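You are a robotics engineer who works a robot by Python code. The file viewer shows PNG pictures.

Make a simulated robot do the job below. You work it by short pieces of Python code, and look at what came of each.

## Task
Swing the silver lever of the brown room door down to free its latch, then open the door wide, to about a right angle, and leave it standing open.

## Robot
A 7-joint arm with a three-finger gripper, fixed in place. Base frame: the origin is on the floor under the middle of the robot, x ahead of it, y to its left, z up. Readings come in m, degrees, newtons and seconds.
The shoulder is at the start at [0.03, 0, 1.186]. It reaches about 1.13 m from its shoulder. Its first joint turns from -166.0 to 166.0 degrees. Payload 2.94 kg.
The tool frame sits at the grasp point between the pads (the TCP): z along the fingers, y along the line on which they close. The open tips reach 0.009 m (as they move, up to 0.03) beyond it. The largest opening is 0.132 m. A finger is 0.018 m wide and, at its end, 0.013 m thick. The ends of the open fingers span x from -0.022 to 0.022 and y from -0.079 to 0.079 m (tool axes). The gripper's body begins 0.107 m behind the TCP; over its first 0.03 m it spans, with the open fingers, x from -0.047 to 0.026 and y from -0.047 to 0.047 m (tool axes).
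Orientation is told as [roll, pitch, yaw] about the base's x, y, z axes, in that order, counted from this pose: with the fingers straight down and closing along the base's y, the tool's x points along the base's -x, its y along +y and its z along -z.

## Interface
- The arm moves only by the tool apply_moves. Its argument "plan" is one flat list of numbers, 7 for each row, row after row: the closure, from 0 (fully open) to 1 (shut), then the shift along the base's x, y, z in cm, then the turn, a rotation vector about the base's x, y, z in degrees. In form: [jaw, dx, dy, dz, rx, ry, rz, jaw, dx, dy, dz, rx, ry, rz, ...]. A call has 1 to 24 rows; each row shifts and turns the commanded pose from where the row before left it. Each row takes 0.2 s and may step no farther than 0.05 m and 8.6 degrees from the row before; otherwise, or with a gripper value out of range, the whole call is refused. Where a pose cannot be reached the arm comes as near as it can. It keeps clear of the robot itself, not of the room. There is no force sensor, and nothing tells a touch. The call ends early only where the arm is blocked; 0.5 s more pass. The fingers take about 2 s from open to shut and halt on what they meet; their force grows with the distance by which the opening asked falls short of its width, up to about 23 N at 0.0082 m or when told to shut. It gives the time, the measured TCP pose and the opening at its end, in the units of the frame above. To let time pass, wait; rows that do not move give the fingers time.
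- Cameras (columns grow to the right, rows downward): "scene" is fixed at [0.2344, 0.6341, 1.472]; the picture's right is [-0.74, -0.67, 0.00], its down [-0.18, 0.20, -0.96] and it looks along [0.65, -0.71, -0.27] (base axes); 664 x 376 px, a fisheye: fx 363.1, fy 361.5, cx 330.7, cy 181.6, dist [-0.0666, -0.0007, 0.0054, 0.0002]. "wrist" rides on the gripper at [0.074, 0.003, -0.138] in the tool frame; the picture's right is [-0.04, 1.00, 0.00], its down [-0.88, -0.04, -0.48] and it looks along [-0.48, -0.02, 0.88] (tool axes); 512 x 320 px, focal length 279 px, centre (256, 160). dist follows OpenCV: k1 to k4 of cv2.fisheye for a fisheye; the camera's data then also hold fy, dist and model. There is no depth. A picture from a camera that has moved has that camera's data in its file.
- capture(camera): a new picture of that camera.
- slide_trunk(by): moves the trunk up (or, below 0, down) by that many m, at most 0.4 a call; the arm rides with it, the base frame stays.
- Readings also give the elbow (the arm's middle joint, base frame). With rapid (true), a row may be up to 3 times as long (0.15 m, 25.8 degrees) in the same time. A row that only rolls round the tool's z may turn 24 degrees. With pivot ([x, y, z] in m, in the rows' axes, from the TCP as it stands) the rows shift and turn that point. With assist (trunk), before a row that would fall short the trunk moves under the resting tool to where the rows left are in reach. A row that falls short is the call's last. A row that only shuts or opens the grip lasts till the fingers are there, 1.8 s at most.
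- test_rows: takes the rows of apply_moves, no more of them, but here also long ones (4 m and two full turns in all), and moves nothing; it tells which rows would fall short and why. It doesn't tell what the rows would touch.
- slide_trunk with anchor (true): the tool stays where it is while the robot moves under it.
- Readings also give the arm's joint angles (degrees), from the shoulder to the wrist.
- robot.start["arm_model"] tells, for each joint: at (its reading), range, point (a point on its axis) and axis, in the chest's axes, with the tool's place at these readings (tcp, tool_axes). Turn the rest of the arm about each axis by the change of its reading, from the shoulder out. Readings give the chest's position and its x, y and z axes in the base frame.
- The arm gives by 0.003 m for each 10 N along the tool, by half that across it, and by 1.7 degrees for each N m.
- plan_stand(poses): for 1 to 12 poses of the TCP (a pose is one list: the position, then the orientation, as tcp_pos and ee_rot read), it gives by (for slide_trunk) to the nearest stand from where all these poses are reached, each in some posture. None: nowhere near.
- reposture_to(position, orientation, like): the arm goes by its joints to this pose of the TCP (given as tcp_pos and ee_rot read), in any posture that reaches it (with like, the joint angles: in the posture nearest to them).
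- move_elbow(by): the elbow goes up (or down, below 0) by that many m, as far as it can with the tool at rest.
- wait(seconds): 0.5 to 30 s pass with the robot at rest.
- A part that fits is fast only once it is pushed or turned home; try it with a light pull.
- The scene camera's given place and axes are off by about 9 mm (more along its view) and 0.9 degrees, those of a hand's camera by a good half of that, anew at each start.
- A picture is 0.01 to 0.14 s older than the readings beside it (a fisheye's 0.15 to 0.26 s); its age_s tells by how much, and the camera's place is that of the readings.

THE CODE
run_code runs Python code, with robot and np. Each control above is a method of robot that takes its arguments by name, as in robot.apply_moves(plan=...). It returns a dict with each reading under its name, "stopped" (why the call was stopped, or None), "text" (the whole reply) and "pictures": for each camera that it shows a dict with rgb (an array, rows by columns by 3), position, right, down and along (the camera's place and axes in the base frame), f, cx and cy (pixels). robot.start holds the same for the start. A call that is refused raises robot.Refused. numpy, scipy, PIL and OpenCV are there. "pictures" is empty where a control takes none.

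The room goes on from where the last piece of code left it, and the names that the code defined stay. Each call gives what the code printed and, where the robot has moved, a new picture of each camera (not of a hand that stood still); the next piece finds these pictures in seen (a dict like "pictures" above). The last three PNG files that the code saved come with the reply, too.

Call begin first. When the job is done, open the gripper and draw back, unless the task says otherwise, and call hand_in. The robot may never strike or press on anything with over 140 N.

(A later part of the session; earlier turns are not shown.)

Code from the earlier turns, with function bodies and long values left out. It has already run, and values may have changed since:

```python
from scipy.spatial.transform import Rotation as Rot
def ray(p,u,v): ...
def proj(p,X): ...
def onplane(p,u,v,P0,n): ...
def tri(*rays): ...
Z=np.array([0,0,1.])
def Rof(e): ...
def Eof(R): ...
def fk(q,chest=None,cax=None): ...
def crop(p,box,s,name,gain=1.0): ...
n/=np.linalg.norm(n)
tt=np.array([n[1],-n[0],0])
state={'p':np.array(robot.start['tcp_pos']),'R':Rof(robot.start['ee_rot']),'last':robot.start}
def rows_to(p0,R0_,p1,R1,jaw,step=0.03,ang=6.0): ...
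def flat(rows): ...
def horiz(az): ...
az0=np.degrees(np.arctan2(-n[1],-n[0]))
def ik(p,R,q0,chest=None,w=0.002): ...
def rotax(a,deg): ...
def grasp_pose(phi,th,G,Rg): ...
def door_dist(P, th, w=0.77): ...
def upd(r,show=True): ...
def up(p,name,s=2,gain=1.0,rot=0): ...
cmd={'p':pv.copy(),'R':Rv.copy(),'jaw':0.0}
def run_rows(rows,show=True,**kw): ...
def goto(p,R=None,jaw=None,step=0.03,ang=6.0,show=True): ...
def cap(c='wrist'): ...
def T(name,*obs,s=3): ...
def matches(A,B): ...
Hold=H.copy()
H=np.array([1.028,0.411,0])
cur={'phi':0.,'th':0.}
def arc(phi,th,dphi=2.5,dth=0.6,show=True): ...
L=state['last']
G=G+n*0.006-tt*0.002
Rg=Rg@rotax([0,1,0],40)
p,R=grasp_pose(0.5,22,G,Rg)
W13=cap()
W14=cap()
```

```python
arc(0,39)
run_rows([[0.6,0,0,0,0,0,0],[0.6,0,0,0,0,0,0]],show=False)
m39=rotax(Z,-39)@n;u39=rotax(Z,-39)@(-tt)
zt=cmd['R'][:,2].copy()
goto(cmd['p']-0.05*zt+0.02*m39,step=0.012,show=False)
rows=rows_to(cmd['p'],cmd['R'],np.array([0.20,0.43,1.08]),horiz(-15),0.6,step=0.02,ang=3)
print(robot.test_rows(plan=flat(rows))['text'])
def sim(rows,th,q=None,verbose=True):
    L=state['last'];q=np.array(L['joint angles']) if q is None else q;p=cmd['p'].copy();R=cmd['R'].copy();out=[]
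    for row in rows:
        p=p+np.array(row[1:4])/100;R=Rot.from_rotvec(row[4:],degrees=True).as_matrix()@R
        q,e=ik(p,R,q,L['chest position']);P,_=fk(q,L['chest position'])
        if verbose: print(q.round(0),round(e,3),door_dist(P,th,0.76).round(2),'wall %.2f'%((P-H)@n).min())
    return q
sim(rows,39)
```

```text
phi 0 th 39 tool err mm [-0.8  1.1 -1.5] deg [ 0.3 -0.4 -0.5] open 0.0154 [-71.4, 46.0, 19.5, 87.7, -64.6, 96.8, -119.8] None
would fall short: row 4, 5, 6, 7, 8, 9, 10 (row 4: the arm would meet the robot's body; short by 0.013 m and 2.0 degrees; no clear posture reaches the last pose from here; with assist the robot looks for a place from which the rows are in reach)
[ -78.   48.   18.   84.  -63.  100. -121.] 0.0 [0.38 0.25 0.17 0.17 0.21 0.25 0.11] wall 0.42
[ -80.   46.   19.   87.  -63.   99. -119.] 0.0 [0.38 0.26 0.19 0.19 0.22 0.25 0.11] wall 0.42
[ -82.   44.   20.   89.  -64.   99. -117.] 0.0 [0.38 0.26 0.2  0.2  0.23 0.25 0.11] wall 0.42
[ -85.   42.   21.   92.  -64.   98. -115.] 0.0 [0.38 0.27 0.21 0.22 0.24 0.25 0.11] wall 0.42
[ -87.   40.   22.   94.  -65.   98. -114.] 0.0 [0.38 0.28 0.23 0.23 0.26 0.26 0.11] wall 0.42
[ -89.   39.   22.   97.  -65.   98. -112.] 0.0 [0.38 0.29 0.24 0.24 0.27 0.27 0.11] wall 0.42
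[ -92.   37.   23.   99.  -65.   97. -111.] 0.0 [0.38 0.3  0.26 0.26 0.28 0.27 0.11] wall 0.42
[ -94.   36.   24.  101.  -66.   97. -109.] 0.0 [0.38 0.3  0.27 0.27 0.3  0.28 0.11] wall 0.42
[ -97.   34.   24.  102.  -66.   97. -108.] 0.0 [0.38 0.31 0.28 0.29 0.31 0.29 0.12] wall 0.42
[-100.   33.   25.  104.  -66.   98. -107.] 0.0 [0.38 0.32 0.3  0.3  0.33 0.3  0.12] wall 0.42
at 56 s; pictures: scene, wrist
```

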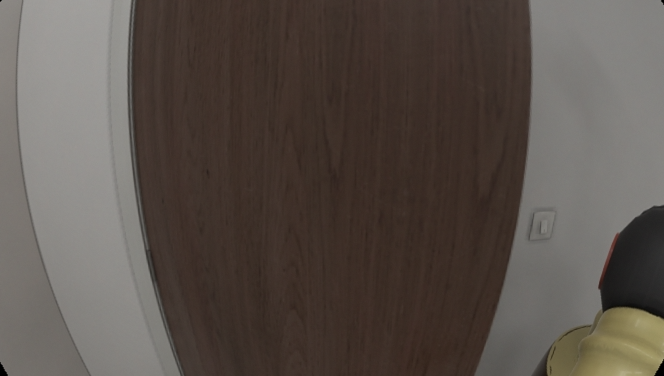

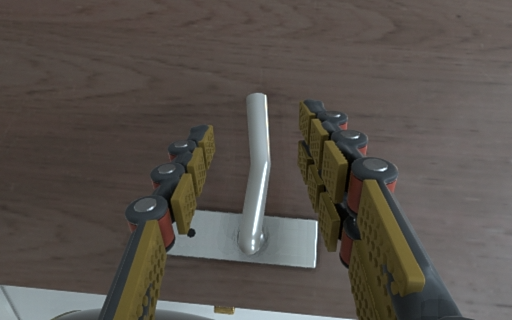

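```python
print(state['last']['text'])
P,_=fk(state['last']['joint angles'],state['last']['chest position']);print(P)
for d in [(-0.15,0,0),(0,0.15,0),(0,0,0.3),(0,0,-0.2),(-0.1,-0.1,0),(-0.1,0.1,0),(0,-0.2,0),(-0.15,0,0.2),(-0.15,-0.1,0.3),(-0.15,0,-0.2)]:
    rows=rows_to(cmd['p'],cmd['R'],cmd['p']+np.array(d),cmd['R'],0.6,step=0.02,ang=3)
    print(d,len(rows),robot.test_rows(plan=flat(rows))['text'])
```

```text
clock: 55.7
tcp_pos: [0.3797, 0.4474, 1.0218]
ee_rot: [85.7, -5.6, -133.9]
opening: 0.0531
joint angles: [-76.1, 50.3, 16.9, 81.2, -61.3, 101.4, -122.7]
elbow: [0.1248, 0.3826, 1.3791]
joints allow a turn about the tool's z of: [300.0, -50.0]
trunk travel left (down, up): [-0.25, 0.29]
chest position: [0.0022, 0.0076, 1.1854]
chest axes: [[1.0, 0.0, -0.0022], [0.0, 1.0, -0.0061], [0.0022, 0.0061, 1.0]]
[[0.0263 0.0043 1.0085]
 [0.0263 0.0043 1.1865]
 [0.0676 0.1713 1.3293]
 [0.1212 0.387  1.3776]
 [0.1463 0.4885 1.2869]
 [0.1816 0.6313 1.0478]
 [0.2316 0.5825 1.0423]
 [0.3727 0.4447 1.0269]]
(-0.15, 0, 0) 8 would fall short: row 5, 6, 7, 8 (row 5: the arm would meet the robot's body; short by 0.02 m and 0.0 degrees; no clear posture reaches the last pose from here; it does with the tool turned by [12.0, 15.0, -23.0] degrees about the base axes; with assist the robot looks for a place from which the rows are in reach)
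(0, 0.15, 0) 8 every row is in reach
(0, 0, 0.3) 16 every row is in reach
(0, 0, -0.2) 10 every row is in reach
(-0.1, -0.1, 0) 8 would fall short: row 8 (row 8: the arm would meet the robot's body; short by 0.006 m and 0.0 degrees; no clear posture reaches the last pose from here; it does with the tool turned by [10.0, 11.0, -1.0] degrees about the base axes; with assist the robot looks for a place from which the rows are in reach)
(-0.1, 0.1, 0) 8 would fall short: row 5, 6, 7, 8 (row 5: the arm would meet the robot's body; short by 0.014 m and 0.0 degrees; no clear posture reaches the last pose from here; it does with the tool turned by [12.0, 15.0, -23.0] degrees about the base axes; with assist the robot looks for a place from which the rows are in reach)
(0, -0.2, 0) 10 every row is in reach
(-0.15, 0, 0.2) 13 would fall short: row 8, 9, 10, 11, 12, 13 (row 8: the arm would meet the robot's body; short by 0.013 m and 0.0 degrees; no clear posture reaches the last pose from here; with assist the robot looks for a place from which the rows are in reach)
(-0.15, -0.1, 0.3) 18 would fall short: row 12, 13, 14, 15, 16, 17, 18 (row 12: the arm would meet the robot's body; short by 0.02 m and 0.0 degrees; no clear posture reaches the last pose from here; it does with the tool turned by [21.0, 22.0, -3.0] degrees about the base axes; with assist the robot looks for a place from which the rows are in reach)
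(-0.15, 0, -0.2) 13 would fall short: row 6, 7, 8, 9, 10, 11, 12, 13 (row 6: the arm would meet the robot's body; short by 0.015 m and 0.0 degrees; no clear posture reaches the last pose from here; it does with the tool turned by [12.0, 15.0, -23.0] degrees about the base axes; with assist the robot looks for a place from which the rows are in reach)
at 56 s; pictures: scene, wrist
```

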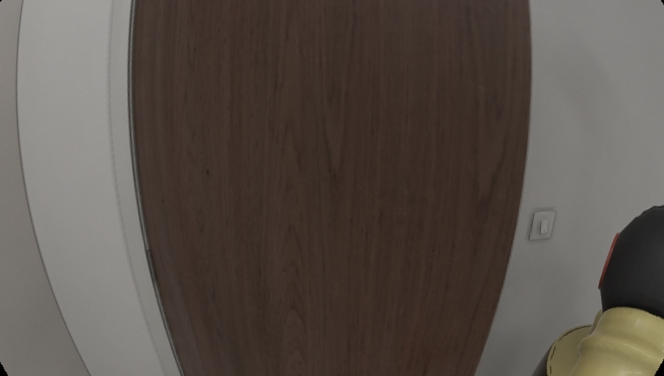

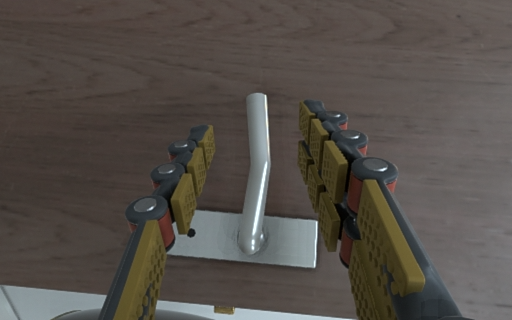

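```python
CAM=np.array([0.2344,0.6341,1.472])
def hand_pts(P,R):
    loc=[[x,y,z] for x in(-.022,.022) for y in (-.05,.05) for z in (0.03,-0.05)]+[[x,y,-0.12] for x in(-.047,.03) for y in (-.047,.047)]+[[0.095,y,z] for y in(-.025,.025) for z in (-0.125,-0.16)]
    return P[-1]+np.array(loc)@R.T
def pt_door(X,th,w=0.76):
    B=rotax(Z,-th);u=B@(-tt);m=B@n;X=X-H;s=X@u;d=X@m
    slab=np.hypot(np.maximum(0,np.maximum(s-w,-s)),np.maximum(0,np.maximum(d,-0.04-d)))
    lev=np.sqrt(np.maximum(0,np.maximum(s-0.70,0.57-s))**2+np.maximum(0,np.maximum(d-0.063,-0.103-d))**2+np.maximum(0,np.abs(X[:,2]-1.02)-0.012)**2)
    return slab.min(),lev.min()
def report(q,th,ch=None):
    P,R=fk(q,state['last']['chest position'] if ch is None else ch)
    X=np.vstack([a+np.linspace(0,1,8)[:,None]*(b-a) for a,b in zip(P[:-2],P[1:-1])])
    hp=hand_pts(P,R)
    return 'q %s tcp %s arm-door %.2f hand-door %.3f %.3f cam %.2f wall %.2f'%(np.round(q).astype(int),P[-1].round(2),min(pt_door(X,th)),*pt_door(hp,th),np.linalg.norm(X-CAM,axis=1).min(),((np.vstack([X,hp])-H)@n).min())
def jrows(qa,qb,N,jaw):
    ch=state['last']['chest position'];rows=[];Pa,Ra=fk(qa,ch)
    for s in np.linspace(0,1,N+1)[1:]:
        Pb,Rb=fk(qa+(qb-qa)*s,ch);rows.append([jaw,*((Pb[-1]-Pa[-1])*100),*Rot.from_matrix(Rb@Ra.T).as_rotvec(degrees=True)]);Pa,Ra=Pb,Rb
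    return rows
qa=np.array(state['last']['joint angles'])
qb=np.array([-77,15,25,105,0,35,-90.])
for s in np.linspace(0,1,11): print(report(qa+(qb-qa)*s,39))
rows=jrows(qa,qb,24,0.6);print(robot.test_rows(plan=flat(rows))['text'])
```

```text
q [ -76   50   17   81  -61  101 -123] tcp [0.37 0.44 1.03] arm-door 0.16 hand-door 0.067 0.031 cam 0.25 wall 0.42
q [ -76   47   18   84  -55   95 -119] tcp [0.36 0.43 1.01] arm-door 0.16 hand-door 0.050 0.019 cam 0.24 wall 0.42
q [ -76   43   19   86  -49   88 -116] tcp [0.34 0.42 0.99] arm-door 0.16 hand-door 0.037 0.000 cam 0.24 wall 0.42
q [ -76   40   19   88  -43   81 -113] tcp [0.31 0.42 0.97] arm-door 0.16 hand-door 0.031 0.005 cam 0.24 wall 0.42
q [ -76   36   20   91  -37   75 -110] tcp [0.29 0.42 0.96] arm-door 0.16 hand-door 0.030 0.026 cam 0.24 wall 0.42
q [ -77   33   21   93  -31   68 -106] tcp [0.26 0.42 0.95] arm-door 0.16 hand-door 0.036 0.051 cam 0.24 wall 0.42
q [ -77   29   22   95  -25   62 -103] tcp [0.23 0.43 0.95] arm-door 0.16 hand-door 0.057 0.082 cam 0.25 wall 0.42
q [ -77   26   23   98  -18   55 -100] tcp [0.2  0.45 0.94] arm-door 0.17 hand-door 0.075 0.108 cam 0.25 wall 0.42
q [-77  22  23 100 -12  48 -97] tcp [0.18 0.46 0.95] arm-door 0.17 hand-door 0.104 0.113 cam 0.26 wall 0.42
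q [-77  19  24 103  -6  42 -93] tcp [0.16 0.48 0.95] arm-door 0.17 hand-door 0.136 0.117 cam 0.26 wall 0.42
q [-77  15  25 105   0  35 -90] tcp [0.14 0.5  0.96] arm-door 0.17 hand-door 0.130 0.126 cam 0.27 wall 0.42
every row is in reach
at 56 s; pictures: scene, wrist
```

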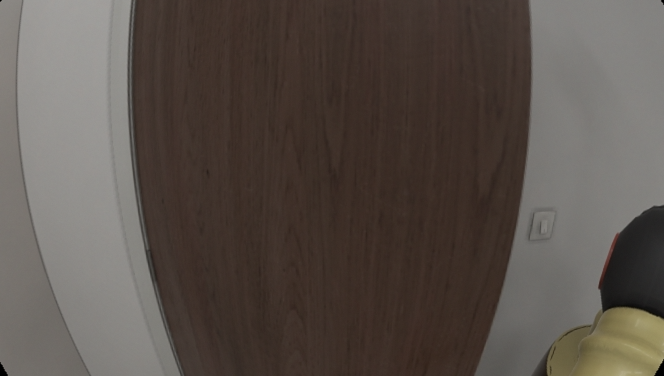

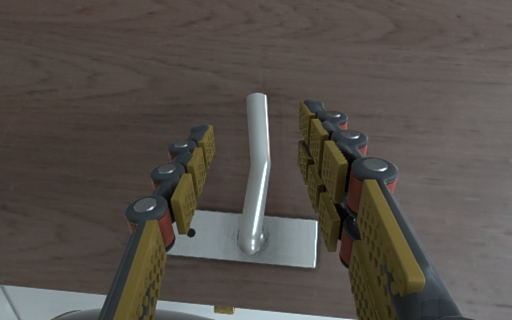

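```python
qm=np.array([-77,45,18,85,-58,72,-120.])
qb=np.array([-77,5,25,108,0,42,-90.])
for a,b in ((qa,qm),(qm,qb)):
    for s in np.linspace(0,1,7): print(report(a+(b-a)*s,39))
rows1=jrows(qa,qm,8,0.6);rows2=jrows(qm,qb,16,0.6);print(robot.test_rows(plan=flat(rows1+rows2))['text'])
```

```text
q [ -76   50   17   81  -61  101 -123] tcp [0.37 0.44 1.03] arm-door 0.16 hand-door 0.067 0.031 cam 0.25 wall 0.42
q [ -76   49   17   82  -61   96 -122] tcp [0.37 0.45 1.01] arm-door 0.16 hand-door 0.071 0.026 cam 0.25 wall 0.42
q [ -76   49   17   82  -60   92 -122] tcp [0.38 0.46 1.  ] arm-door 0.16 hand-door 0.076 0.014 cam 0.25 wall 0.42
q [ -77   48   17   83  -60   87 -121] tcp [0.37 0.47 0.98] arm-door 0.16 hand-door 0.082 0.019 cam 0.25 wall 0.42
q [ -77   47   18   84  -59   82 -121] tcp [0.37 0.48 0.97] arm-door 0.17 hand-door 0.090 0.028 cam 0.25 wall 0.42
q [ -77   46   18   84  -59   77 -120] tcp [0.37 0.49 0.95] arm-door 0.17 hand-door 0.100 0.045 cam 0.24 wall 0.42
q [ -77   45   18   85  -58   72 -120] tcp [0.36 0.5  0.94] arm-door 0.17 hand-door 0.111 0.065 cam 0.24 wall 0.42
q [ -77   45   18   85  -58   72 -120] tcp [0.36 0.5  0.94] arm-door 0.17 hand-door 0.111 0.065 cam 0.24 wall 0.42
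q [ -77   38   19   89  -48   67 -115] tcp [0.33 0.48 0.95] arm-door 0.17 hand-door 0.091 0.053 cam 0.24 wall 0.42
q [ -77   32   20   93  -39   62 -110] tcp [0.29 0.47 0.96] arm-door 0.17 hand-door 0.080 0.053 cam 0.24 wall 0.42
q [ -77   25   22   96  -29   57 -105] tcp [0.24 0.46 0.97] arm-door 0.17 hand-door 0.078 0.055 cam 0.24 wall 0.42
q [ -77   18   23  100  -19   52 -100] tcp [0.2  0.46 0.99] arm-door 0.17 hand-door 0.090 0.092 cam 0.25 wall 0.42
q [-77  12  24 104 -10  47 -95] tcp [0.17 0.46 1.01] arm-door 0.17 hand-door 0.116 0.137 cam 0.25 wall 0.42
q [-77   5  25 108   0  42 -90] tcp [0.13 0.47 1.04] arm-door 0.17 hand-door 0.106 0.168 cam 0.26 wall 0.42
every row is in reach
at 56 s; pictures: scene, wrist
```

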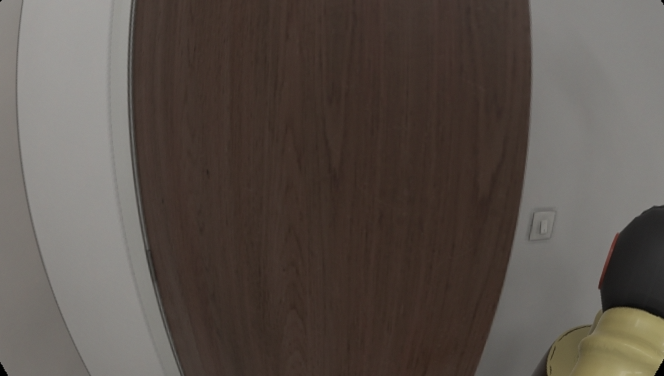

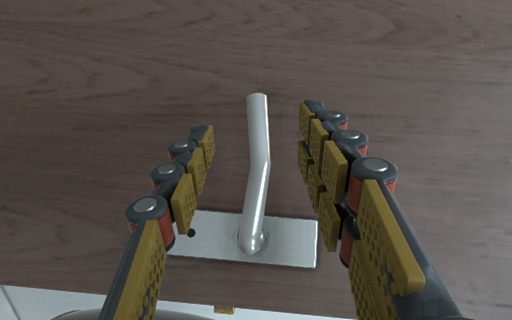

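```python
def rows_about(c,axis,deg,N,jaw,p=None):
    p=cmd['p'].copy() if p is None else p;rows=[];A=rotax(axis,deg/N)
    for k in range(N):
        p1=c+A@(p-c);rows.append([jaw,*((p1-p)*100),*(np.array(axis)*deg/N)]);p=p1
    return rows
wc=cmd['p']-0.268*cmd['R'][:,2]
rows=rows_about(wc,Z,22,6,0.6);print(robot.test_rows(plan=flat(rows))['text'])
run_rows(rows)
qa=np.array(state['last']['joint angles'])
qm=np.array([-77,30,20,92,-35,55,-112.])
ok=True
for a,b in ((qa,qm),(qm,qb)):
    for s in np.linspace(0,1,7): print(report(a+(b-a)*s,39))
rows1=jrows(qa,qm,12,0.6);rows2=jrows(qm,qb,12,0.6);print(robot.test_rows(plan=flat(rows1+rows2))['text'])
```

```text
every row is in reach
clock: 57.5
tcp_pos: [0.4345, 0.5308, 1.0231]
ee_rot: [85.6, -5.4, -111.9]
opening: 0.0531
joint angles: [-76.2, 50.0, 17.0, 81.5, -80.6, 90.6, -126.1]
elbow: [0.1226, 0.3819, 1.3774]
joints allow a turn about the tool's z of: [310.0, -40.0]
trunk travel left (down, up): [-0.25, 0.29]
chest position: [0.0018, 0.0079, 1.1859]
chest axes: [[1.0, 0.0, -0.0022], [0.0, 1.0, -0.0063], [0.0022, 0.0063, 1.0]]
err mm [ 0.3 -0.9 -0.1] deg [-0.1 -0.1 -0.3]
q [ -76   50   17   82  -81   91 -126] tcp [0.43 0.53 1.03] arm-door 0.16 hand-door 0.148 0.089 cam 0.25 wall 0.43
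q [ -76   47   18   83  -73   85 -124] tcp [0.41 0.51 1.01] arm-door 0.16 hand-door 0.131 0.072 cam 0.24 wall 0.43
q [ -76   43   18   85  -65   79 -121] tcp [0.39 0.5  1.  ] arm-door 0.16 hand-door 0.115 0.052 cam 0.24 wall 0.43
q [ -77   40   18   87  -58   73 -119] tcp [0.37 0.5  0.98] arm-door 0.16 hand-door 0.106 0.043 cam 0.23 wall 0.43
q [ -77   37   19   88  -50   67 -117] tcp [0.34 0.5  0.97] arm-door 0.17 hand-door 0.104 0.047 cam 0.23 wall 0.43
q [ -77   33   20   90  -43   61 -114] tcp [0.3  0.5  0.96] arm-door 0.17 hand-door 0.109 0.062 cam 0.23 wall 0.43
q [ -77   30   20   92  -35   55 -112] tcp [0.27 0.51 0.96] arm-door 0.17 hand-door 0.121 0.085 cam 0.23 wall 0.43
q [ -77   30   20   92  -35   55 -112] tcp [0.27 0.51 0.96] arm-door 0.17 hand-door 0.121 0.085 cam 0.23 wall 0.43
q [ -77   26   21   95  -29   53 -108] tcp [0.25 0.5  0.97] arm-door 0.17 hand-door 0.114 0.082 cam 0.23 wall 0.43
q [ -77   22   22   97  -23   51 -105] tcp [0.22 0.49 0.98] arm-door 0.17 hand-door 0.116 0.086 cam 0.24 wall 0.43
q [ -77   18   22  100  -18   48 -101] tcp [0.2  0.49 1.  ] arm-door 0.17 hand-door 0.115 0.103 cam 0.24 wall 0.43
q [-77  13  23 103 -12  46 -97] tcp [0.18 0.48 1.01] arm-door 0.17 hand-door 0.120 0.127 cam 0.25 wall 0.43
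q [-77   9  24 105  -6  44 -94] tcp [0.15 0.47 1.02] arm-door 0.17 hand-door 0.123 0.155 cam 0.25 wall 0.43
q [-77   5  25 108   0  42 -90] tcp [0.13 0.47 1.04] arm-door 0.17 hand-door 0.107 0.168 cam 0.26 wall 0.43
every row is in reach
at 57 s; pictures: scene, wrist
```

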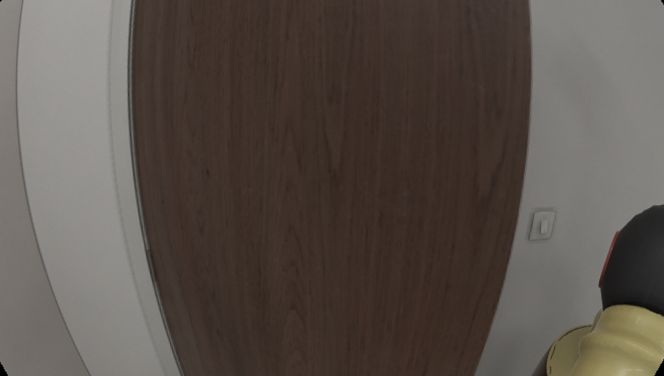

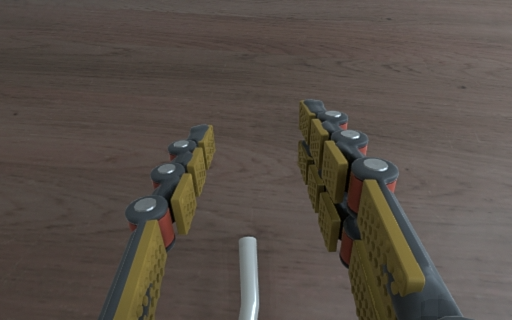

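```python
qm=np.array([-77,36,19,88,-48,50,-115.])
for a,b in ((qa,qm),(qm,qb)):
    for s in np.linspace(0,1,5): print(report(a+(b-a)*s,39))
rows=jrows(qa,qm,12,0.6)+jrows(qm,qb,12,0.6);t=robot.test_rows(plan=flat(rows))['text'];print(t)
if 'every row' in t: run_rows(rows)
W15=cap();up(W15,'a.png',2,1.2)
```

```text
q [ -76   50   17   82  -81   91 -126] tcp [0.43 0.53 1.03] arm-door 0.16 hand-door 0.148 0.089 cam 0.25 wall 0.43
q [ -76   46   18   83  -72   80 -123] tcp [0.41 0.53 1.  ] arm-door 0.16 hand-door 0.141 0.078 cam 0.24 wall 0.43
q [ -77   43   18   85  -64   70 -121] tcp [0.39 0.53 0.97] arm-door 0.16 hand-door 0.141 0.079 cam 0.24 wall 0.43
q [ -77   40   18   86  -56   60 -118] tcp [0.35 0.55 0.95] arm-door 0.17 hand-door 0.153 0.103 cam 0.23 wall 0.43
q [ -77   36   19   88  -48   50 -115] tcp [0.31 0.57 0.94] arm-door 0.17 hand-door 0.178 0.133 cam 0.23 wall 0.43
q [ -77   36   19   88  -48   50 -115] tcp [0.31 0.57 0.94] arm-door 0.17 hand-door 0.178 0.133 cam 0.23 wall 0.43
q [ -77   28   20   93  -36   48 -109] tcp [0.27 0.54 0.96] arm-door 0.17 hand-door 0.149 0.110 cam 0.23 wall 0.43
q [ -77   20   22   98  -24   46 -102] tcp [0.22 0.51 0.99] arm-door 0.17 hand-door 0.133 0.098 cam 0.24 wall 0.43
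q [-77  13  24 103 -12  44 -96] tcp [0.18 0.49 1.01] arm-door 0.17 hand-door 0.127 0.128 cam 0.25 wall 0.43
q [-77   5  25 108   0  42 -90] tcp [0.13 0.47 1.04] arm-door 0.17 hand-door 0.107 0.168 cam 0.26 wall 0.43
every row is in reach
clock: 62.7
tcp_pos: [0.1413, 0.4689, 1.0302]
ee_rot: [-0.2, 0.1, 167.3]
opening: 0.0531
joint angles: [-76.8, 8.7, 19.0, 111.4, -0.1, 40.5, -90.4]
elbow: [0.0718, 0.1694, 1.5824]
joints allow a turn about the tool's z of: [260.0, -80.0]
trunk travel left (down, up): [-0.25, 0.29]
chest position: [0.0012, 0.004, 1.1852]
chest axes: [[1.0, 0.0, -0.0011], [0.0, 1.0, -0.0036], [0.0011, 0.0036, 1.0]]
err mm [1.6 0.  0.4] deg [ 0.1  0.1 -0.1]
at 63 s; pictures: scene, wrist, a.png
```

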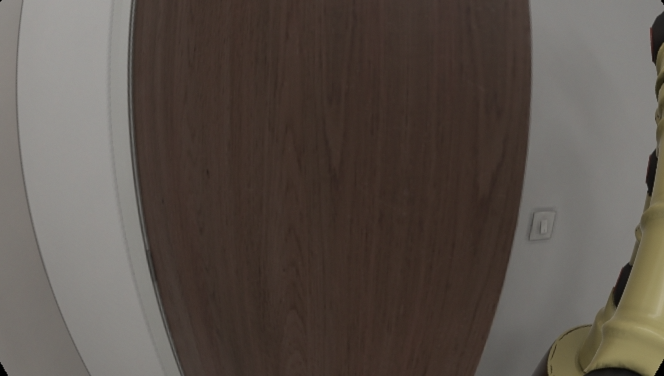

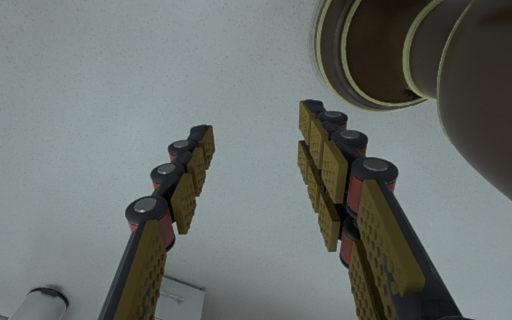

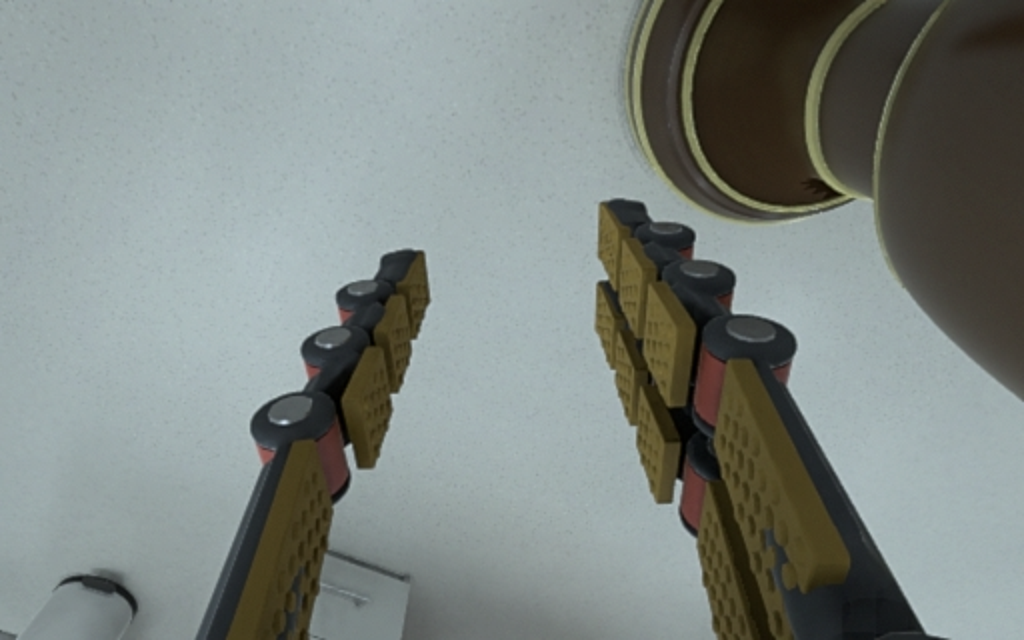

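```python
ch=np.array(state['last']['chest position'])
def backpose(th,psi,G_b=None,roll=0):
    # grasp on the far lever; closed-door frame then swung by th
    Gb=Hold+tt*(-0.621)-n*(0.04+0.053)+Z*1.0193 if G_b is None else G_b
    Rb=rotax(n,7)@horiz(az0+180)@rotax([0,1,0],-psi)@rotax(Z,roll)
    B=rotax(Z,-th);return H+B@(Gb-H),B@Rb
for psi in (15,30):
  for roll in (0,180):
    for seed in ([0,15,35,125,80,80,90],[0,15,35,125,80,80,-90]):
        q,e=ik(*backpose(39,psi,roll=roll),np.array(seed,float),ch)
        if e>1e-3: continue
        print('psi',psi,'roll',roll)
        for th in (39,50,60,75,90):
            q,e=ik(*backpose(th,psi,roll=roll),q,ch);print('  ',th,round(e,3),report(q,th))
for qf in ([-77,-45,30,140,0,55,-90],[-77,-40,25,135,0,60,-90],[-77,-55,45,125,0,65,-90]):
    P,_=fk(np.array(qf,float),ch);print(np.c_[(P-P[0])@[np.cos(np.radians(77)),np.sin(np.radians(77)),0],P[:,2]].round(2).tolist())
```

```text
psi 15 roll 0
   39 0.0 q [  3   5  71  93  95  87 -72] tcp [0.43 0.25 1.02] arm-door 0.19 hand-door 0.024 0.033 cam 0.65 wall 0.15
   50 0.0 q [-20   0  74 100 130  84 -78] tcp [0.41 0.36 1.02] arm-door 0.19 hand-door 0.024 0.033 cam 0.55 wall 0.29
   60 0.0 q [-43   3  72  95 162  79 -80] tcp [0.41 0.47 1.02] arm-door 0.19 hand-door 0.024 0.033 cam 0.46 wall 0.40
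   75 0.091 q [-49  -1  95  49 164  50 -73] tcp [0.48 0.61 1.02] arm-door 0.19 hand-door 0.025 0.033 cam 0.43 wall 0.42
   90 0.158 q [-52  27  91   2 164  21 -66] tcp [0.57 0.75 1.03] arm-door 0.18 hand-door 0.004 0.027 cam 0.40 wall 0.42
psi 15 roll 0
   39 0.0 q [  3  28  36 115  96  88 -83] tcp [0.43 0.25 1.02] arm-door 0.19 hand-door 0.024 0.033 cam 0.65 wall 0.15
   50 0.0 q [-20  26  39 121 130  92 -88] tcp [0.41 0.36 1.02] arm-door 0.19 hand-door 0.024 0.033 cam 0.53 wall 0.28
   60 0.0 q [-43  27  37 117 163  90 -84] tcp [0.41 0.47 1.02] arm-door 0.19 hand-door 0.024 0.033 cam 0.41 wall 0.40
   75 0.091 q [-49  -1  95  49 164  50 -73] tcp [0.48 0.61 1.02] arm-door 0.19 hand-door 0.025 0.033 cam 0.43 wall 0.42
   90 0.158 q [-52  27  91   2 164  21 -66] tcp [0.57 0.75 1.03] arm-door 0.18 hand-door 0.004 0.027 cam 0.40 wall 0.42
psi 15 roll 180
   39 0.0 q [  3  28  36 115  96  88  97] tcp [0.43 0.25 1.02] arm-door 0.19 hand-door 0.024 0.033 cam 0.65 wall 0.13
   50 0.0 q [-20  26  39 121 130  92  92] tcp [0.41 0.36 1.02] arm-door 0.19 hand-door 0.024 0.033 cam 0.53 wall 0.25
   60 0.0 q [-43  27  37 117 163  90  96] tcp [0.41 0.47 1.02] arm-door 0.19 hand-door 0.024 0.033 cam 0.41 wall 0.34
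   75 0.091 q [-49  -1  95  49 164  50 107] tcp [0.48 0.61 1.02] arm-door 0.19 hand-door 0.025 0.033 cam 0.43 wall 0.39
   90 0.158 q [-52  27  91   2 164  21 114] tcp [0.57 0.75 1.03] arm-door 0.18 hand-door 0.004 0.027 cam 0.40 wall 0.42
psi 30 roll 0
   39 0.0 q [  0  -6  78 100 113  83 -77] tcp [0.43 0.25 1.02] arm-door 0.17 hand-door 0.022 0.033 cam 0.63 wall 0.21
   50 0.0 q [-31  -8  79 104 156  81 -82] tcp [0.41 0.36 1.02] arm-door 0.17 hand-door 0.022 0.033 cam 0.53 wall 0.33
   60 0.062 q [-42 -19  95  82 164  65 -77] tcp [0.43 0.45 1.02] arm-door 0.20 hand-door 0.035 0.035 cam 0.50 wall 0.38
   75 0.161 q [-48  -4  95  50 164  42 -70] tcp [0.5  0.6  1.03] arm-door 0.19 hand-door 0.022 0.029 cam 0.43 wall 0.42
   90 0.225 q [-52  24  90   2 164   9 -61] tcp [0.58 0.74 1.04] arm-door 0.19 hand-door 0.000 0.021 cam 0.37 wall 0.42
psi 30 roll 0
   39 0.0 q [  0  23  41 122 114  89 -90] tcp [0.43 0.25 1.02] arm-door 0.17 hand-door 0.022 0.033 cam 0.63 wall 0.19
   50 0.0 q [-31  22  43 125 156  96 -88] tcp [0.41 0.36 1.02] arm-door 0.17 hand-door 0.022 0.033 cam 0.48 wall 0.33
   60 0.062 q [-42 -19  95  82 164  65 -77] tcp [0.43 0.45 1.02] arm-door 0.20 hand-door 0.035 0.035 cam 0.50 wall 0.38
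   75 0.161 q [-48  -4  95  50 164  42 -70] tcp [0.5  0.6  1.03] arm-door 0.19 hand-door 0.022 0.029 cam 0.43 wall 0.42
   90 0.225 q [-52  24  90   2 164   9 -61] tcp [0.58 0.74 1.04] arm-door 0.19 hand-door 0.000 0.021 cam 0.37 wall 0.42
psi 30 roll 180
   39 0.0 q [  0  23  41 122 114  89  90] tcp [0.43 0.25 1.02] arm-door 0.17 hand-door 0.022 0.033 cam 0.63 wall 0.16
   50 0.0 q [-31  22  43 125 156  96  92] tcp [0.41 0.36 1.02] arm-door 0.17 hand-door 0.022 0.033 cam 0.48 wall 0.28
   60 0.062 q [-42 -19  95  82 164  65 103] tcp [0.43 0.45 1.02] arm-door 0.20 hand-door 0.035 0.035 cam 0.50 wall 0.33
   75 0.161 q [-48  -4  95  50 164  42 110] tcp [0.5  0.6  1.03] arm-door 0.20 hand-door 0.022 0.029 cam 0.43 wall 0.38
   90 0.225 q [-52  24  90   2 164   9 119] tcp [0.58 0.74 1.04] arm-door 0.19 hand-door 0.000 0.021 cam 0.37 wall 0.42
[[0.0, 1.01], [-0.0, 1.19], [-0.16, 1.34], [-0.18, 1.57], [-0.04, 1.53], [0.19, 1.37], [0.19, 1.3], [0.19, 1.1]]
[[0.0, 1.01], [-0.0, 1.19], [-0.14, 1.36], [-0.16, 1.58], [-0.03, 1.55], [0.22, 1.41], [0.22, 1.34], [0.22, 1.15]]
[[0.0, 1.01], [-0.0, 1.19], [-0.18, 1.31], [-0.18, 1.54], [-0.04, 1.52], [0.21, 1.41], [0.21, 1.34], [0.21, 1.14]]
at 63 s; pictures: none, as the robot has not moved
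```

```python
qa=np.array(state['last']['joint angles']);qf=np.array([-76,-38,24,134,0,60,-90.])
rows=jrows(qa,qf,16,0.6);t=robot.test_rows(plan=flat(rows))['text'];print(t)
for s in np.linspace(0,1,5): print(report(qa+(qf-qa)*s,39))
for j1 in (-70,-60,-50,-40,-30,-15): print(report(np.r_[j1,qf[1:]],39))
if 'every row' in t:
    run_rows(rows);print(report(np.array(state['last']['joint angles']),39))
```

```text
every row is in reach
q [-77   9  19 111   0  40 -90] tcp [0.13 0.47 1.03] arm-door 0.17 hand-door 0.105 0.165 cam 0.26 wall 0.42
q [-77  -3  20 117   0  45 -90] tcp [0.12 0.41 1.08] arm-door 0.17 hand-door 0.072 0.180 cam 0.28 wall 0.42
q [-76 -15  22 123   0  50 -90] tcp [0.11 0.35 1.12] arm-door 0.16 hand-door 0.068 0.192 cam 0.32 wall 0.39
q [-76 -26  23 128   0  55 -90] tcp [0.09 0.28 1.14] arm-door 0.18 hand-door 0.084 0.219 cam 0.38 wall 0.37
q [-76 -38  24 134   0  60 -90] tcp [0.08 0.22 1.15] arm-door 0.21 hand-door 0.119 0.242 cam 0.44 wall 0.35
q [-70 -38  24 134   0  60 -90] tcp [0.1  0.21 1.15] arm-door 0.19 hand-door 0.113 0.218 cam 0.44 wall 0.36
q [-60 -38  24 134   0  60 -90] tcp [0.14 0.2  1.15] arm-door 0.17 hand-door 0.110 0.183 cam 0.45 wall 0.38
q [-50 -38  24 134   0  60 -90] tcp [0.17 0.17 1.15] arm-door 0.16 hand-door 0.106 0.156 cam 0.47 wall 0.35
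q [-40 -38  24 134   0  60 -90] tcp [0.2  0.15 1.15] arm-door 0.16 hand-door 0.105 0.146 cam 0.49 wall 0.31
q [-30 -38  24 134   0  60 -90] tcp [0.22 0.11 1.15] arm-door 0.18 hand-door 0.117 0.146 cam 0.52 wall 0.27
q [-15 -38  24 134   0  60 -90] tcp [0.24 0.06 1.15] arm-door 0.23 hand-door 0.172 0.174 cam 0.58 wall 0.21
clock: 66.4
tcp_pos: [0.086, 0.2241, 1.1461]
ee_rot: [0.3, -0.2, 166.4]
opening: 0.0531
joint angles: [-75.8, -30.2, 11.9, 139.8, 0.3, 58.7, -90.7]
elbow: [-0.0046, -0.1403, 1.5958]
joints allow a turn about the tool's z of: [130.0, -80.0]
trunk travel left (down, up): [-0.25, 0.29]
chest position: [0.0007, 0.0024, 1.1765]
chest axes: [[1.0, 0.0, -0.0007], [0.0, 1.0, -0.0016], [0.0007, 0.0016, 1.0]]
err mm [ 1.   0.5 -1.6] deg [0.1 0.3 0.3]
q [-76 -30  12 140   0  59 -91] tcp [0.08 0.22 1.15] arm-door 0.21 hand-door 0.117 0.241 cam 0.44 wall 0.35
at 66 s; pictures: scene, wrist
```

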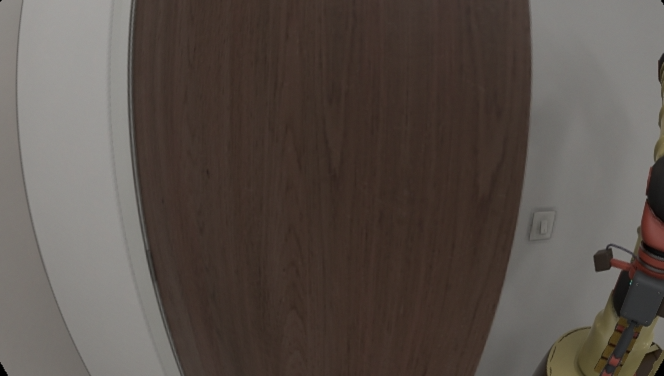

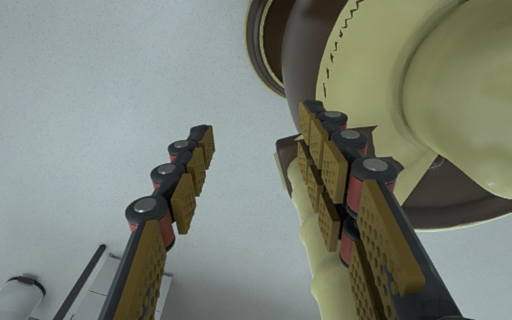

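```python
qa=np.array(state['last']['joint angles']);q2=qa.copy();q2[0]=-10
rows=jrows(qa,q2,18,0.6);t=robot.test_rows(plan=flat(rows))['text'];print(t)
if 'every row' in t:
    run_rows(rows);print(report(np.array(state['last']['joint angles']),39))
W16=cap();up(W16,'a.png',2,1.2)
```

```text
every row is in reach
clock: 70.5
tcp_pos: [0.2564, 0.042, 1.1478]
ee_rot: [0.6, 0.1, 100.5]
opening: 0.0531
joint angles: [-10.4, -30.6, 12.5, 139.3, 0.0, 59.2, -90.0]
elbow: [-0.1096, -0.026, 1.5919]
joints allow a turn about the tool's z of: [260.0, -80.0]
trunk travel left (down, up): [-0.249, 0.291]
chest position: [0.0008, 0.0017, 1.1745]
chest axes: [[1.0, 0.0, -0.0009], [0.0, 1.0, -0.001], [0.0009, 0.001, 1.0]]
err mm [0.7 0.1 0.1] deg [-0.   0.3  0.2]
q [-10 -31  12 139   0  59 -90] tcp [0.25 0.04 1.15] arm-door 0.25 hand-door 0.194 0.189 cam 0.60 wall 0.20
at 71 s; pictures: scene, wrist, a.png
```

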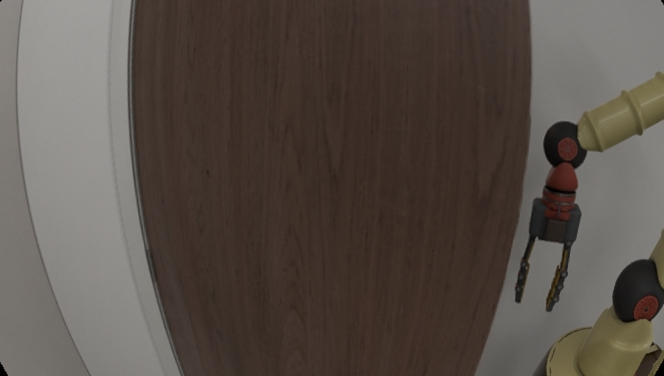

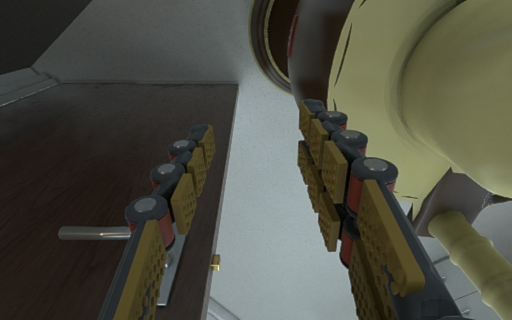

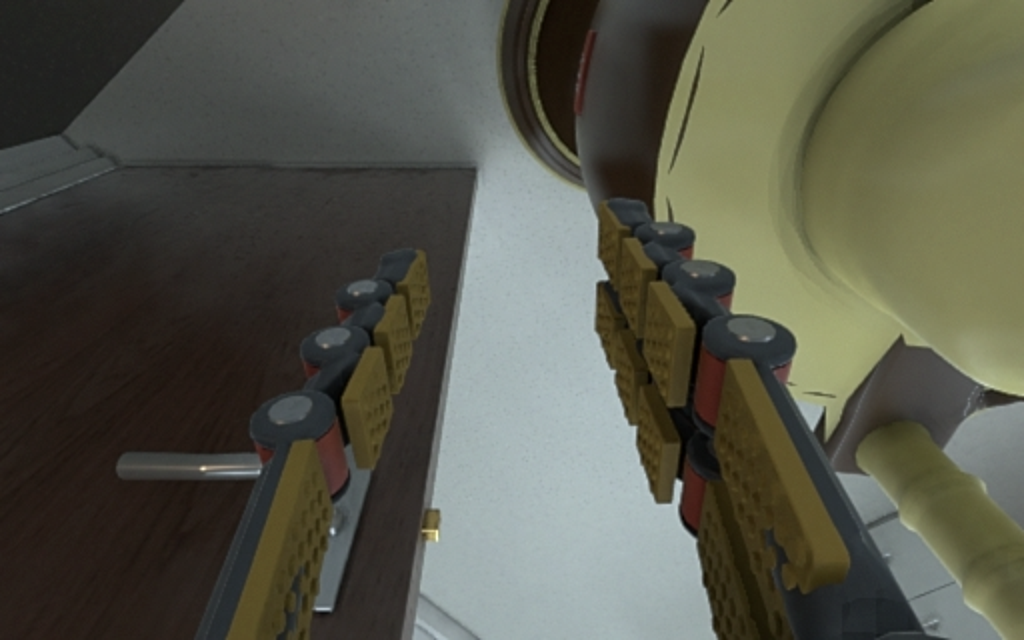

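```python
def doorpt(th,t_,n_,z): return H+rotax(Z,-th)@(Hold+tt*t_+n*n_+Z*z-H)
print('tip',proj(W16,doorpt(39,-0.588,-0.093,1.015))*2,'platetop',proj(W16,doorpt(39,-0.724,-0.043,1.078))*2,'corner',proj(W16,doorpt(39,-0.768,-0.04,0.008))*2)
ch=np.array(state['last']['chest position'])
pg,Rb=backpose(39,28,roll=180);pp=pg-0.08*Rb[:,2]+Z*0.03
qp,e=ik(pp,Rb,np.array([10,22,40,125,-75,-88,-90.]),ch);print(e)
qa=np.array(state['last']['joint angles'])
qA=np.array([-8,0,25,125,0,-45,-90.])
for a,b in ((qa,qA),(qA,qp)):
    for s in np.linspace(0,1,9):
        q=a+(b-a)*s;P,R=fk(q,ch);J=doorpt(0,-0.77,0.015,0)
        X=np.vstack([hand_pts(P,R),P[4:]]);print(report(q,39),'jamb %.2f'%np.linalg.norm((X-J)[:,:2],axis=1).min())
    print()
q=qp
for th in (39,50,60,70,80,90):
    q,e=ik(*backpose(th,28,roll=180),q,ch);print(th,round(e,3),report(q,th))
```

```text
tip [140.6372 464.8223] platetop [338.7524 609.0178] corner [482.4148 172.6077]
4.669837687857023e-06
q [-10 -31  12 139   0  59 -90] tcp [0.25 0.04 1.15] arm-door 0.25 hand-door 0.194 0.189 cam 0.60 wall 0.20 jamb 0.21
q [-10 -27  14 138   0  46 -90] tcp [0.32 0.05 1.14] arm-door 0.24 hand-door 0.192 0.174 cam 0.60 wall 0.17 jamb 0.17
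q [-10 -23  16 136   0  33 -90] tcp [0.38 0.06 1.13] arm-door 0.24 hand-door 0.191 0.167 cam 0.60 wall 0.15 jamb 0.14
q [-10 -19  17 134   0  20 -90] tcp [0.44 0.07 1.13] arm-door 0.24 hand-door 0.191 0.161 cam 0.60 wall 0.12 jamb 0.11
q [ -9 -15  19 132   0   7 -90] tcp [0.5  0.07 1.13] arm-door 0.24 hand-door 0.191 0.160 cam 0.60 wall 0.09 jamb 0.10
q [ -9 -11  20 130   0  -6 -90] tcp [0.55 0.08 1.14] arm-door 0.24 hand-door 0.192 0.166 cam 0.60 wall 0.06 jamb 0.10
q [ -9  -8  22 129   0 -19 -90] tcp [0.59 0.08 1.15] arm-door 0.24 hand-door 0.194 0.189 cam 0.60 wall 0.03 jamb 0.09
q [ -8  -4  23 127   0 -32 -90] tcp [0.62 0.09 1.16] arm-door 0.25 hand-door 0.196 0.193 cam 0.60 wall 0.01 jamb 0.09
q [ -8   0  25 125   0 -45 -90] tcp [0.65 0.09 1.18] arm-door 0.25 hand-door 0.198 0.192 cam 0.60 wall -0.00 jamb 0.09

q [ -8   0  25 125   0 -45 -90] tcp [0.65 0.09 1.18] arm-door 0.25 hand-door 0.198 0.192 cam 0.60 wall -0.00 jamb 0.09
q [ -5   2  27 125 -10 -50 -90] tcp [0.65 0.09 1.16] arm-door 0.26 hand-door 0.199 0.181 cam 0.61 wall 0.01 jamb 0.09
q [ -2   4  28 126 -21 -56 -89] tcp [0.63 0.1  1.13] arm-door 0.25 hand-door 0.189 0.172 cam 0.63 wall 0.03 jamb 0.08
q [  1   6  30 126 -31 -61 -89] tcp [0.61 0.11 1.11] arm-door 0.25 hand-door 0.169 0.165 cam 0.64 wall 0.03 jamb 0.08
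q [  3   9  31 127 -42 -66 -89] tcp [0.58 0.13 1.09] arm-door 0.24 hand-door 0.149 0.149 cam 0.65 wall 0.04 jamb 0.08
q [  6  11  33 127 -52 -71 -88] tcp [0.54 0.14 1.07] arm-door 0.24 hand-door 0.129 0.108 cam 0.66 wall 0.06 jamb 0.08
q [  9  13  34 128 -62 -77 -88] tcp [0.5  0.16 1.05] arm-door 0.24 hand-door 0.113 0.069 cam 0.66 wall 0.08 jamb 0.09
q [ 12  15  36 128 -73 -82 -88] tcp [0.45 0.17 1.05] arm-door 0.24 hand-door 0.100 0.047 cam 0.67 wall 0.10 jamb 0.10
q [ 15  17  38 129 -83 -87 -87] tcp [0.4  0.17 1.05] arm-door 0.25 hand-door 0.093 0.030 cam 0.67 wall 0.12 jamb 0.12

39 0.0 q [  0  23  39 123 -68 -89 -89] tcp [0.43 0.25 1.02] arm-door 0.17 hand-door 0.022 0.033 cam 0.64 wall 0.16
50 0.0 q [-30  22  41 126 -28 -94 -88] tcp [0.41 0.36 1.02] arm-door 0.17 hand-door 0.022 0.033 cam 0.49 wall 0.28
60 0.0 q [-53  25  37 119   6 -88 -84] tcp [0.41 0.47 1.02] arm-door 0.17 hand-door 0.022 0.033 cam 0.38 wall 0.38
70 0.0 q [-65  32  30 106  28 -77 -89] tcp [0.43 0.58 1.02] arm-door 0.17 hand-door 0.022 0.033 cam 0.32 wall 0.42
80 0.0 q [ -69   44   22   88   46  -68 -102] tcp [0.47 0.68 1.02] arm-door 0.17 hand-door 0.022 0.033 cam 0.27 wall 0.42
90 0.0 q [ -70   62   10   65   63  -63 -121] tcp [0.53 0.77 1.02] arm-door 0.17 hand-door 0.022 0.033 cam 0.26 wall 0.42
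at 71 s; pictures: none, as the robot has not moved
```

```python
qA=np.array([-17,-10,22,133,0,-45,-90.])
def chk(a,b,th,N=7):
    for s in np.linspace(0,1,N):
        q=a+(b-a)*s;P,R=fk(q,ch);J=doorpt(0,-0.77,0.015,0)
        X=np.vstack([hand_pts(P,R),P[4:]]);print(report(q,th),'jamb %.2f'%np.linalg.norm((X-J)[:,:2],axis=1).min())
pp=pg-0.085*Rb[:,2]+Z*0.08
qp,e=ik(pp,Rb,np.array([10,22,40,125,-75,-88,-90.]),ch)
chk(qa,qA,39);chk(qA,qp,39)
P,R=fk(qA,ch)
r=upd(robot.reposture_to(position=P[-1].tolist(),orientation=Eof(R).tolist(),like=qA.tolist()))
cmd['p']=P[-1].copy();cmd['R']=Rot.from_matrix(R).as_matrix()
W17=cap();up(W17,'a.png',2,1.3)
```

```text
q [-10 -31  12 139   0  59 -90] tcp [0.25 0.04 1.15] arm-door 0.25 hand-door 0.194 0.189 cam 0.60 wall 0.20 jamb 0.21
q [-12 -27  14 138   0  42 -90] tcp [0.33 0.06 1.14] arm-door 0.24 hand-door 0.184 0.167 cam 0.59 wall 0.17 jamb 0.17
q [-13 -24  16 137   0  24 -90] tcp [0.4  0.08 1.14] arm-door 0.23 hand-door 0.173 0.149 cam 0.59 wall 0.15 jamb 0.14
q [-14 -20  17 136   0   7 -90] tcp [0.47 0.11 1.15] arm-door 0.22 hand-door 0.161 0.137 cam 0.58 wall 0.14 jamb 0.13
q [-15 -17  19 135   0 -10 -90] tcp [0.52 0.13 1.18] arm-door 0.21 hand-door 0.149 0.136 cam 0.58 wall 0.12 jamb 0.14
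q [-16 -13  20 134   0 -28 -90] tcp [0.56 0.15 1.21] arm-door 0.20 hand-door 0.137 0.164 cam 0.57 wall 0.11 jamb 0.15
q [-17 -10  22 133   0 -45 -90] tcp [0.58 0.17 1.24] arm-door 0.19 hand-door 0.124 0.194 cam 0.57 wall 0.11 jamb 0.16
q [-17 -10  22 133   0 -45 -90] tcp [0.58 0.17 1.24] arm-door 0.19 hand-door 0.124 0.194 cam 0.57 wall 0.11 jamb 0.16
q [-12  -7  24 133 -14 -52 -88] tcp [0.58 0.16 1.22] arm-door 0.21 hand-door 0.121 0.176 cam 0.59 wall 0.10 jamb 0.14
q [ -6  -3  26 133 -28 -59 -87] tcp [0.57 0.16 1.19] arm-door 0.23 hand-door 0.114 0.155 cam 0.61 wall 0.09 jamb 0.12
q [ -1   0  28 133 -42 -66 -85] tcp [0.55 0.17 1.16] arm-door 0.25 hand-door 0.105 0.119 cam 0.63 wall 0.09 jamb 0.11
q [  5   4  29 133 -56 -73 -84] tcp [0.51 0.17 1.13] arm-door 0.25 hand-door 0.098 0.074 cam 0.65 wall 0.09 jamb 0.11
q [ 10   7  31 133 -70 -80 -82] tcp [0.46 0.17 1.11] arm-door 0.25 hand-door 0.094 0.049 cam 0.66 wall 0.11 jamb 0.11
q [ 16  10  33 133 -85 -86 -81] tcp [0.4  0.17 1.1 ] arm-door 0.26 hand-door 0.097 0.041 cam 0.67 wall 0.12 jamb 0.12
clock: 73.7
tcp_pos: [0.5824, 0.1693, 1.2447]
ee_rot: [-79.9, -0.2, 106.9]
opening: 0.0531
joint angles: [-16.9, -17.0, 33.1, 128.3, 0.0, -44.4, -89.9]
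elbow: [0.0649, 0.0119, 1.6055]
trunk travel left (down, up): [-0.241, 0.299]
chest position: [0.0031, 0.0027, 1.1855]
chest axes: [[1.0, 0.0, -0.0024], [0.0, 1.0, -0.0016], [0.0024, 0.0016, 1.0]]
at 74 s; pictures: scene, wrist, a.png
```

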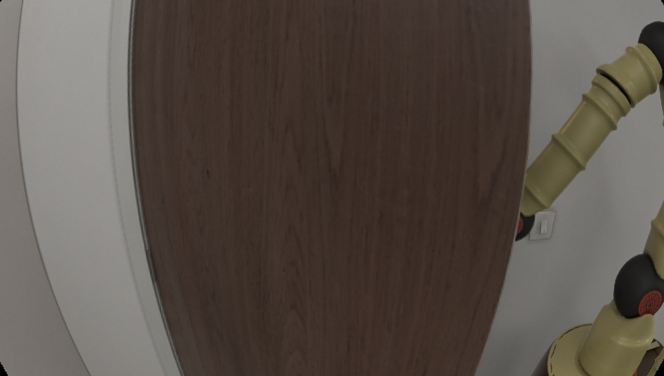

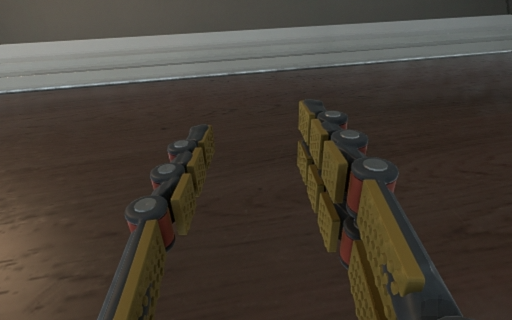

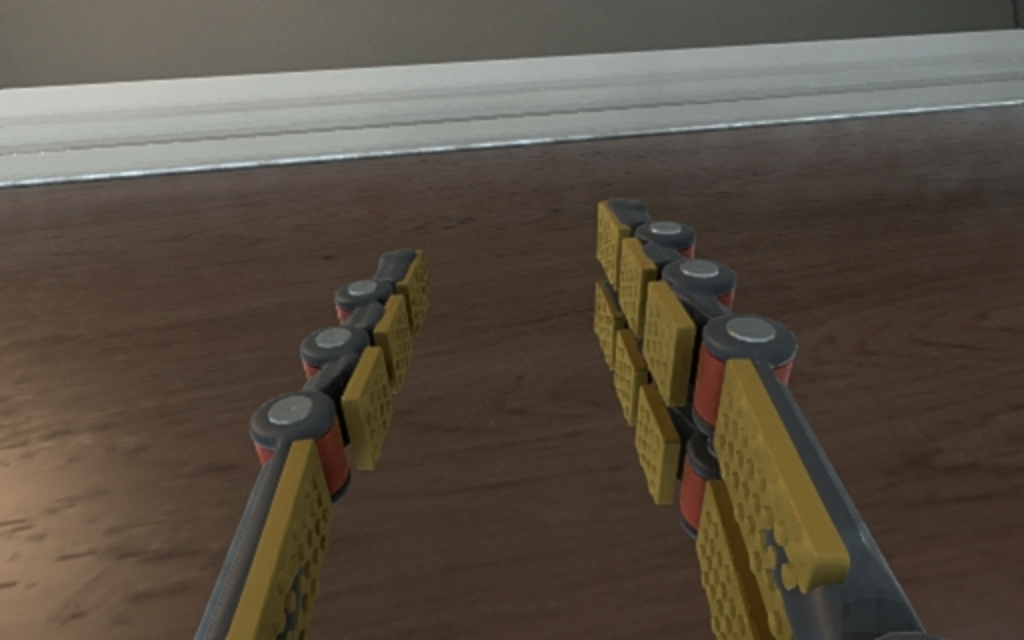

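```python
qa=np.array(state['last']['joint angles']);ch=np.array(state['last']['chest position'])
qp,e=ik(pp,Rb,np.array([15,10,33,133,-85,-86,-81.]),ch)
rows=jrows(qa,qp,22,0.6);t=robot.test_rows(plan=flat(rows))['text'];print(t)
if 'every row' in t:
    run_rows(rows,show=False);goto(pp,Rb)
W18=cap();up(W18,'a.png',3,1.5)
```

```text
every row is in reach
clock: 79.2
tcp_pos: [0.4014, 0.168, 1.1022]
ee_rot: [-86.6, -6.0, 157.9]
opening: 0.0531
joint angles: [16.7, 1.4, 47.4, 125.8, -85.4, -86.2, -78.7]
elbow: [0.2231, -0.0566, 1.5255]
joints allow a turn about the tool's z of: [260.0, -110.0]
trunk travel left (down, up): [-0.252, 0.288]
chest position: [0.004, 0.0014, 1.187]
chest axes: [[1.0, 0.0, -0.0027], [0.0, 1.0, -0.0006], [0.0027, 0.0006, 1.0]]
err mm [-0.   0.3 -2. ] deg [-0.2 -0.1 -0.2]
at 79 s; pictures: scene, wrist, a.png
```

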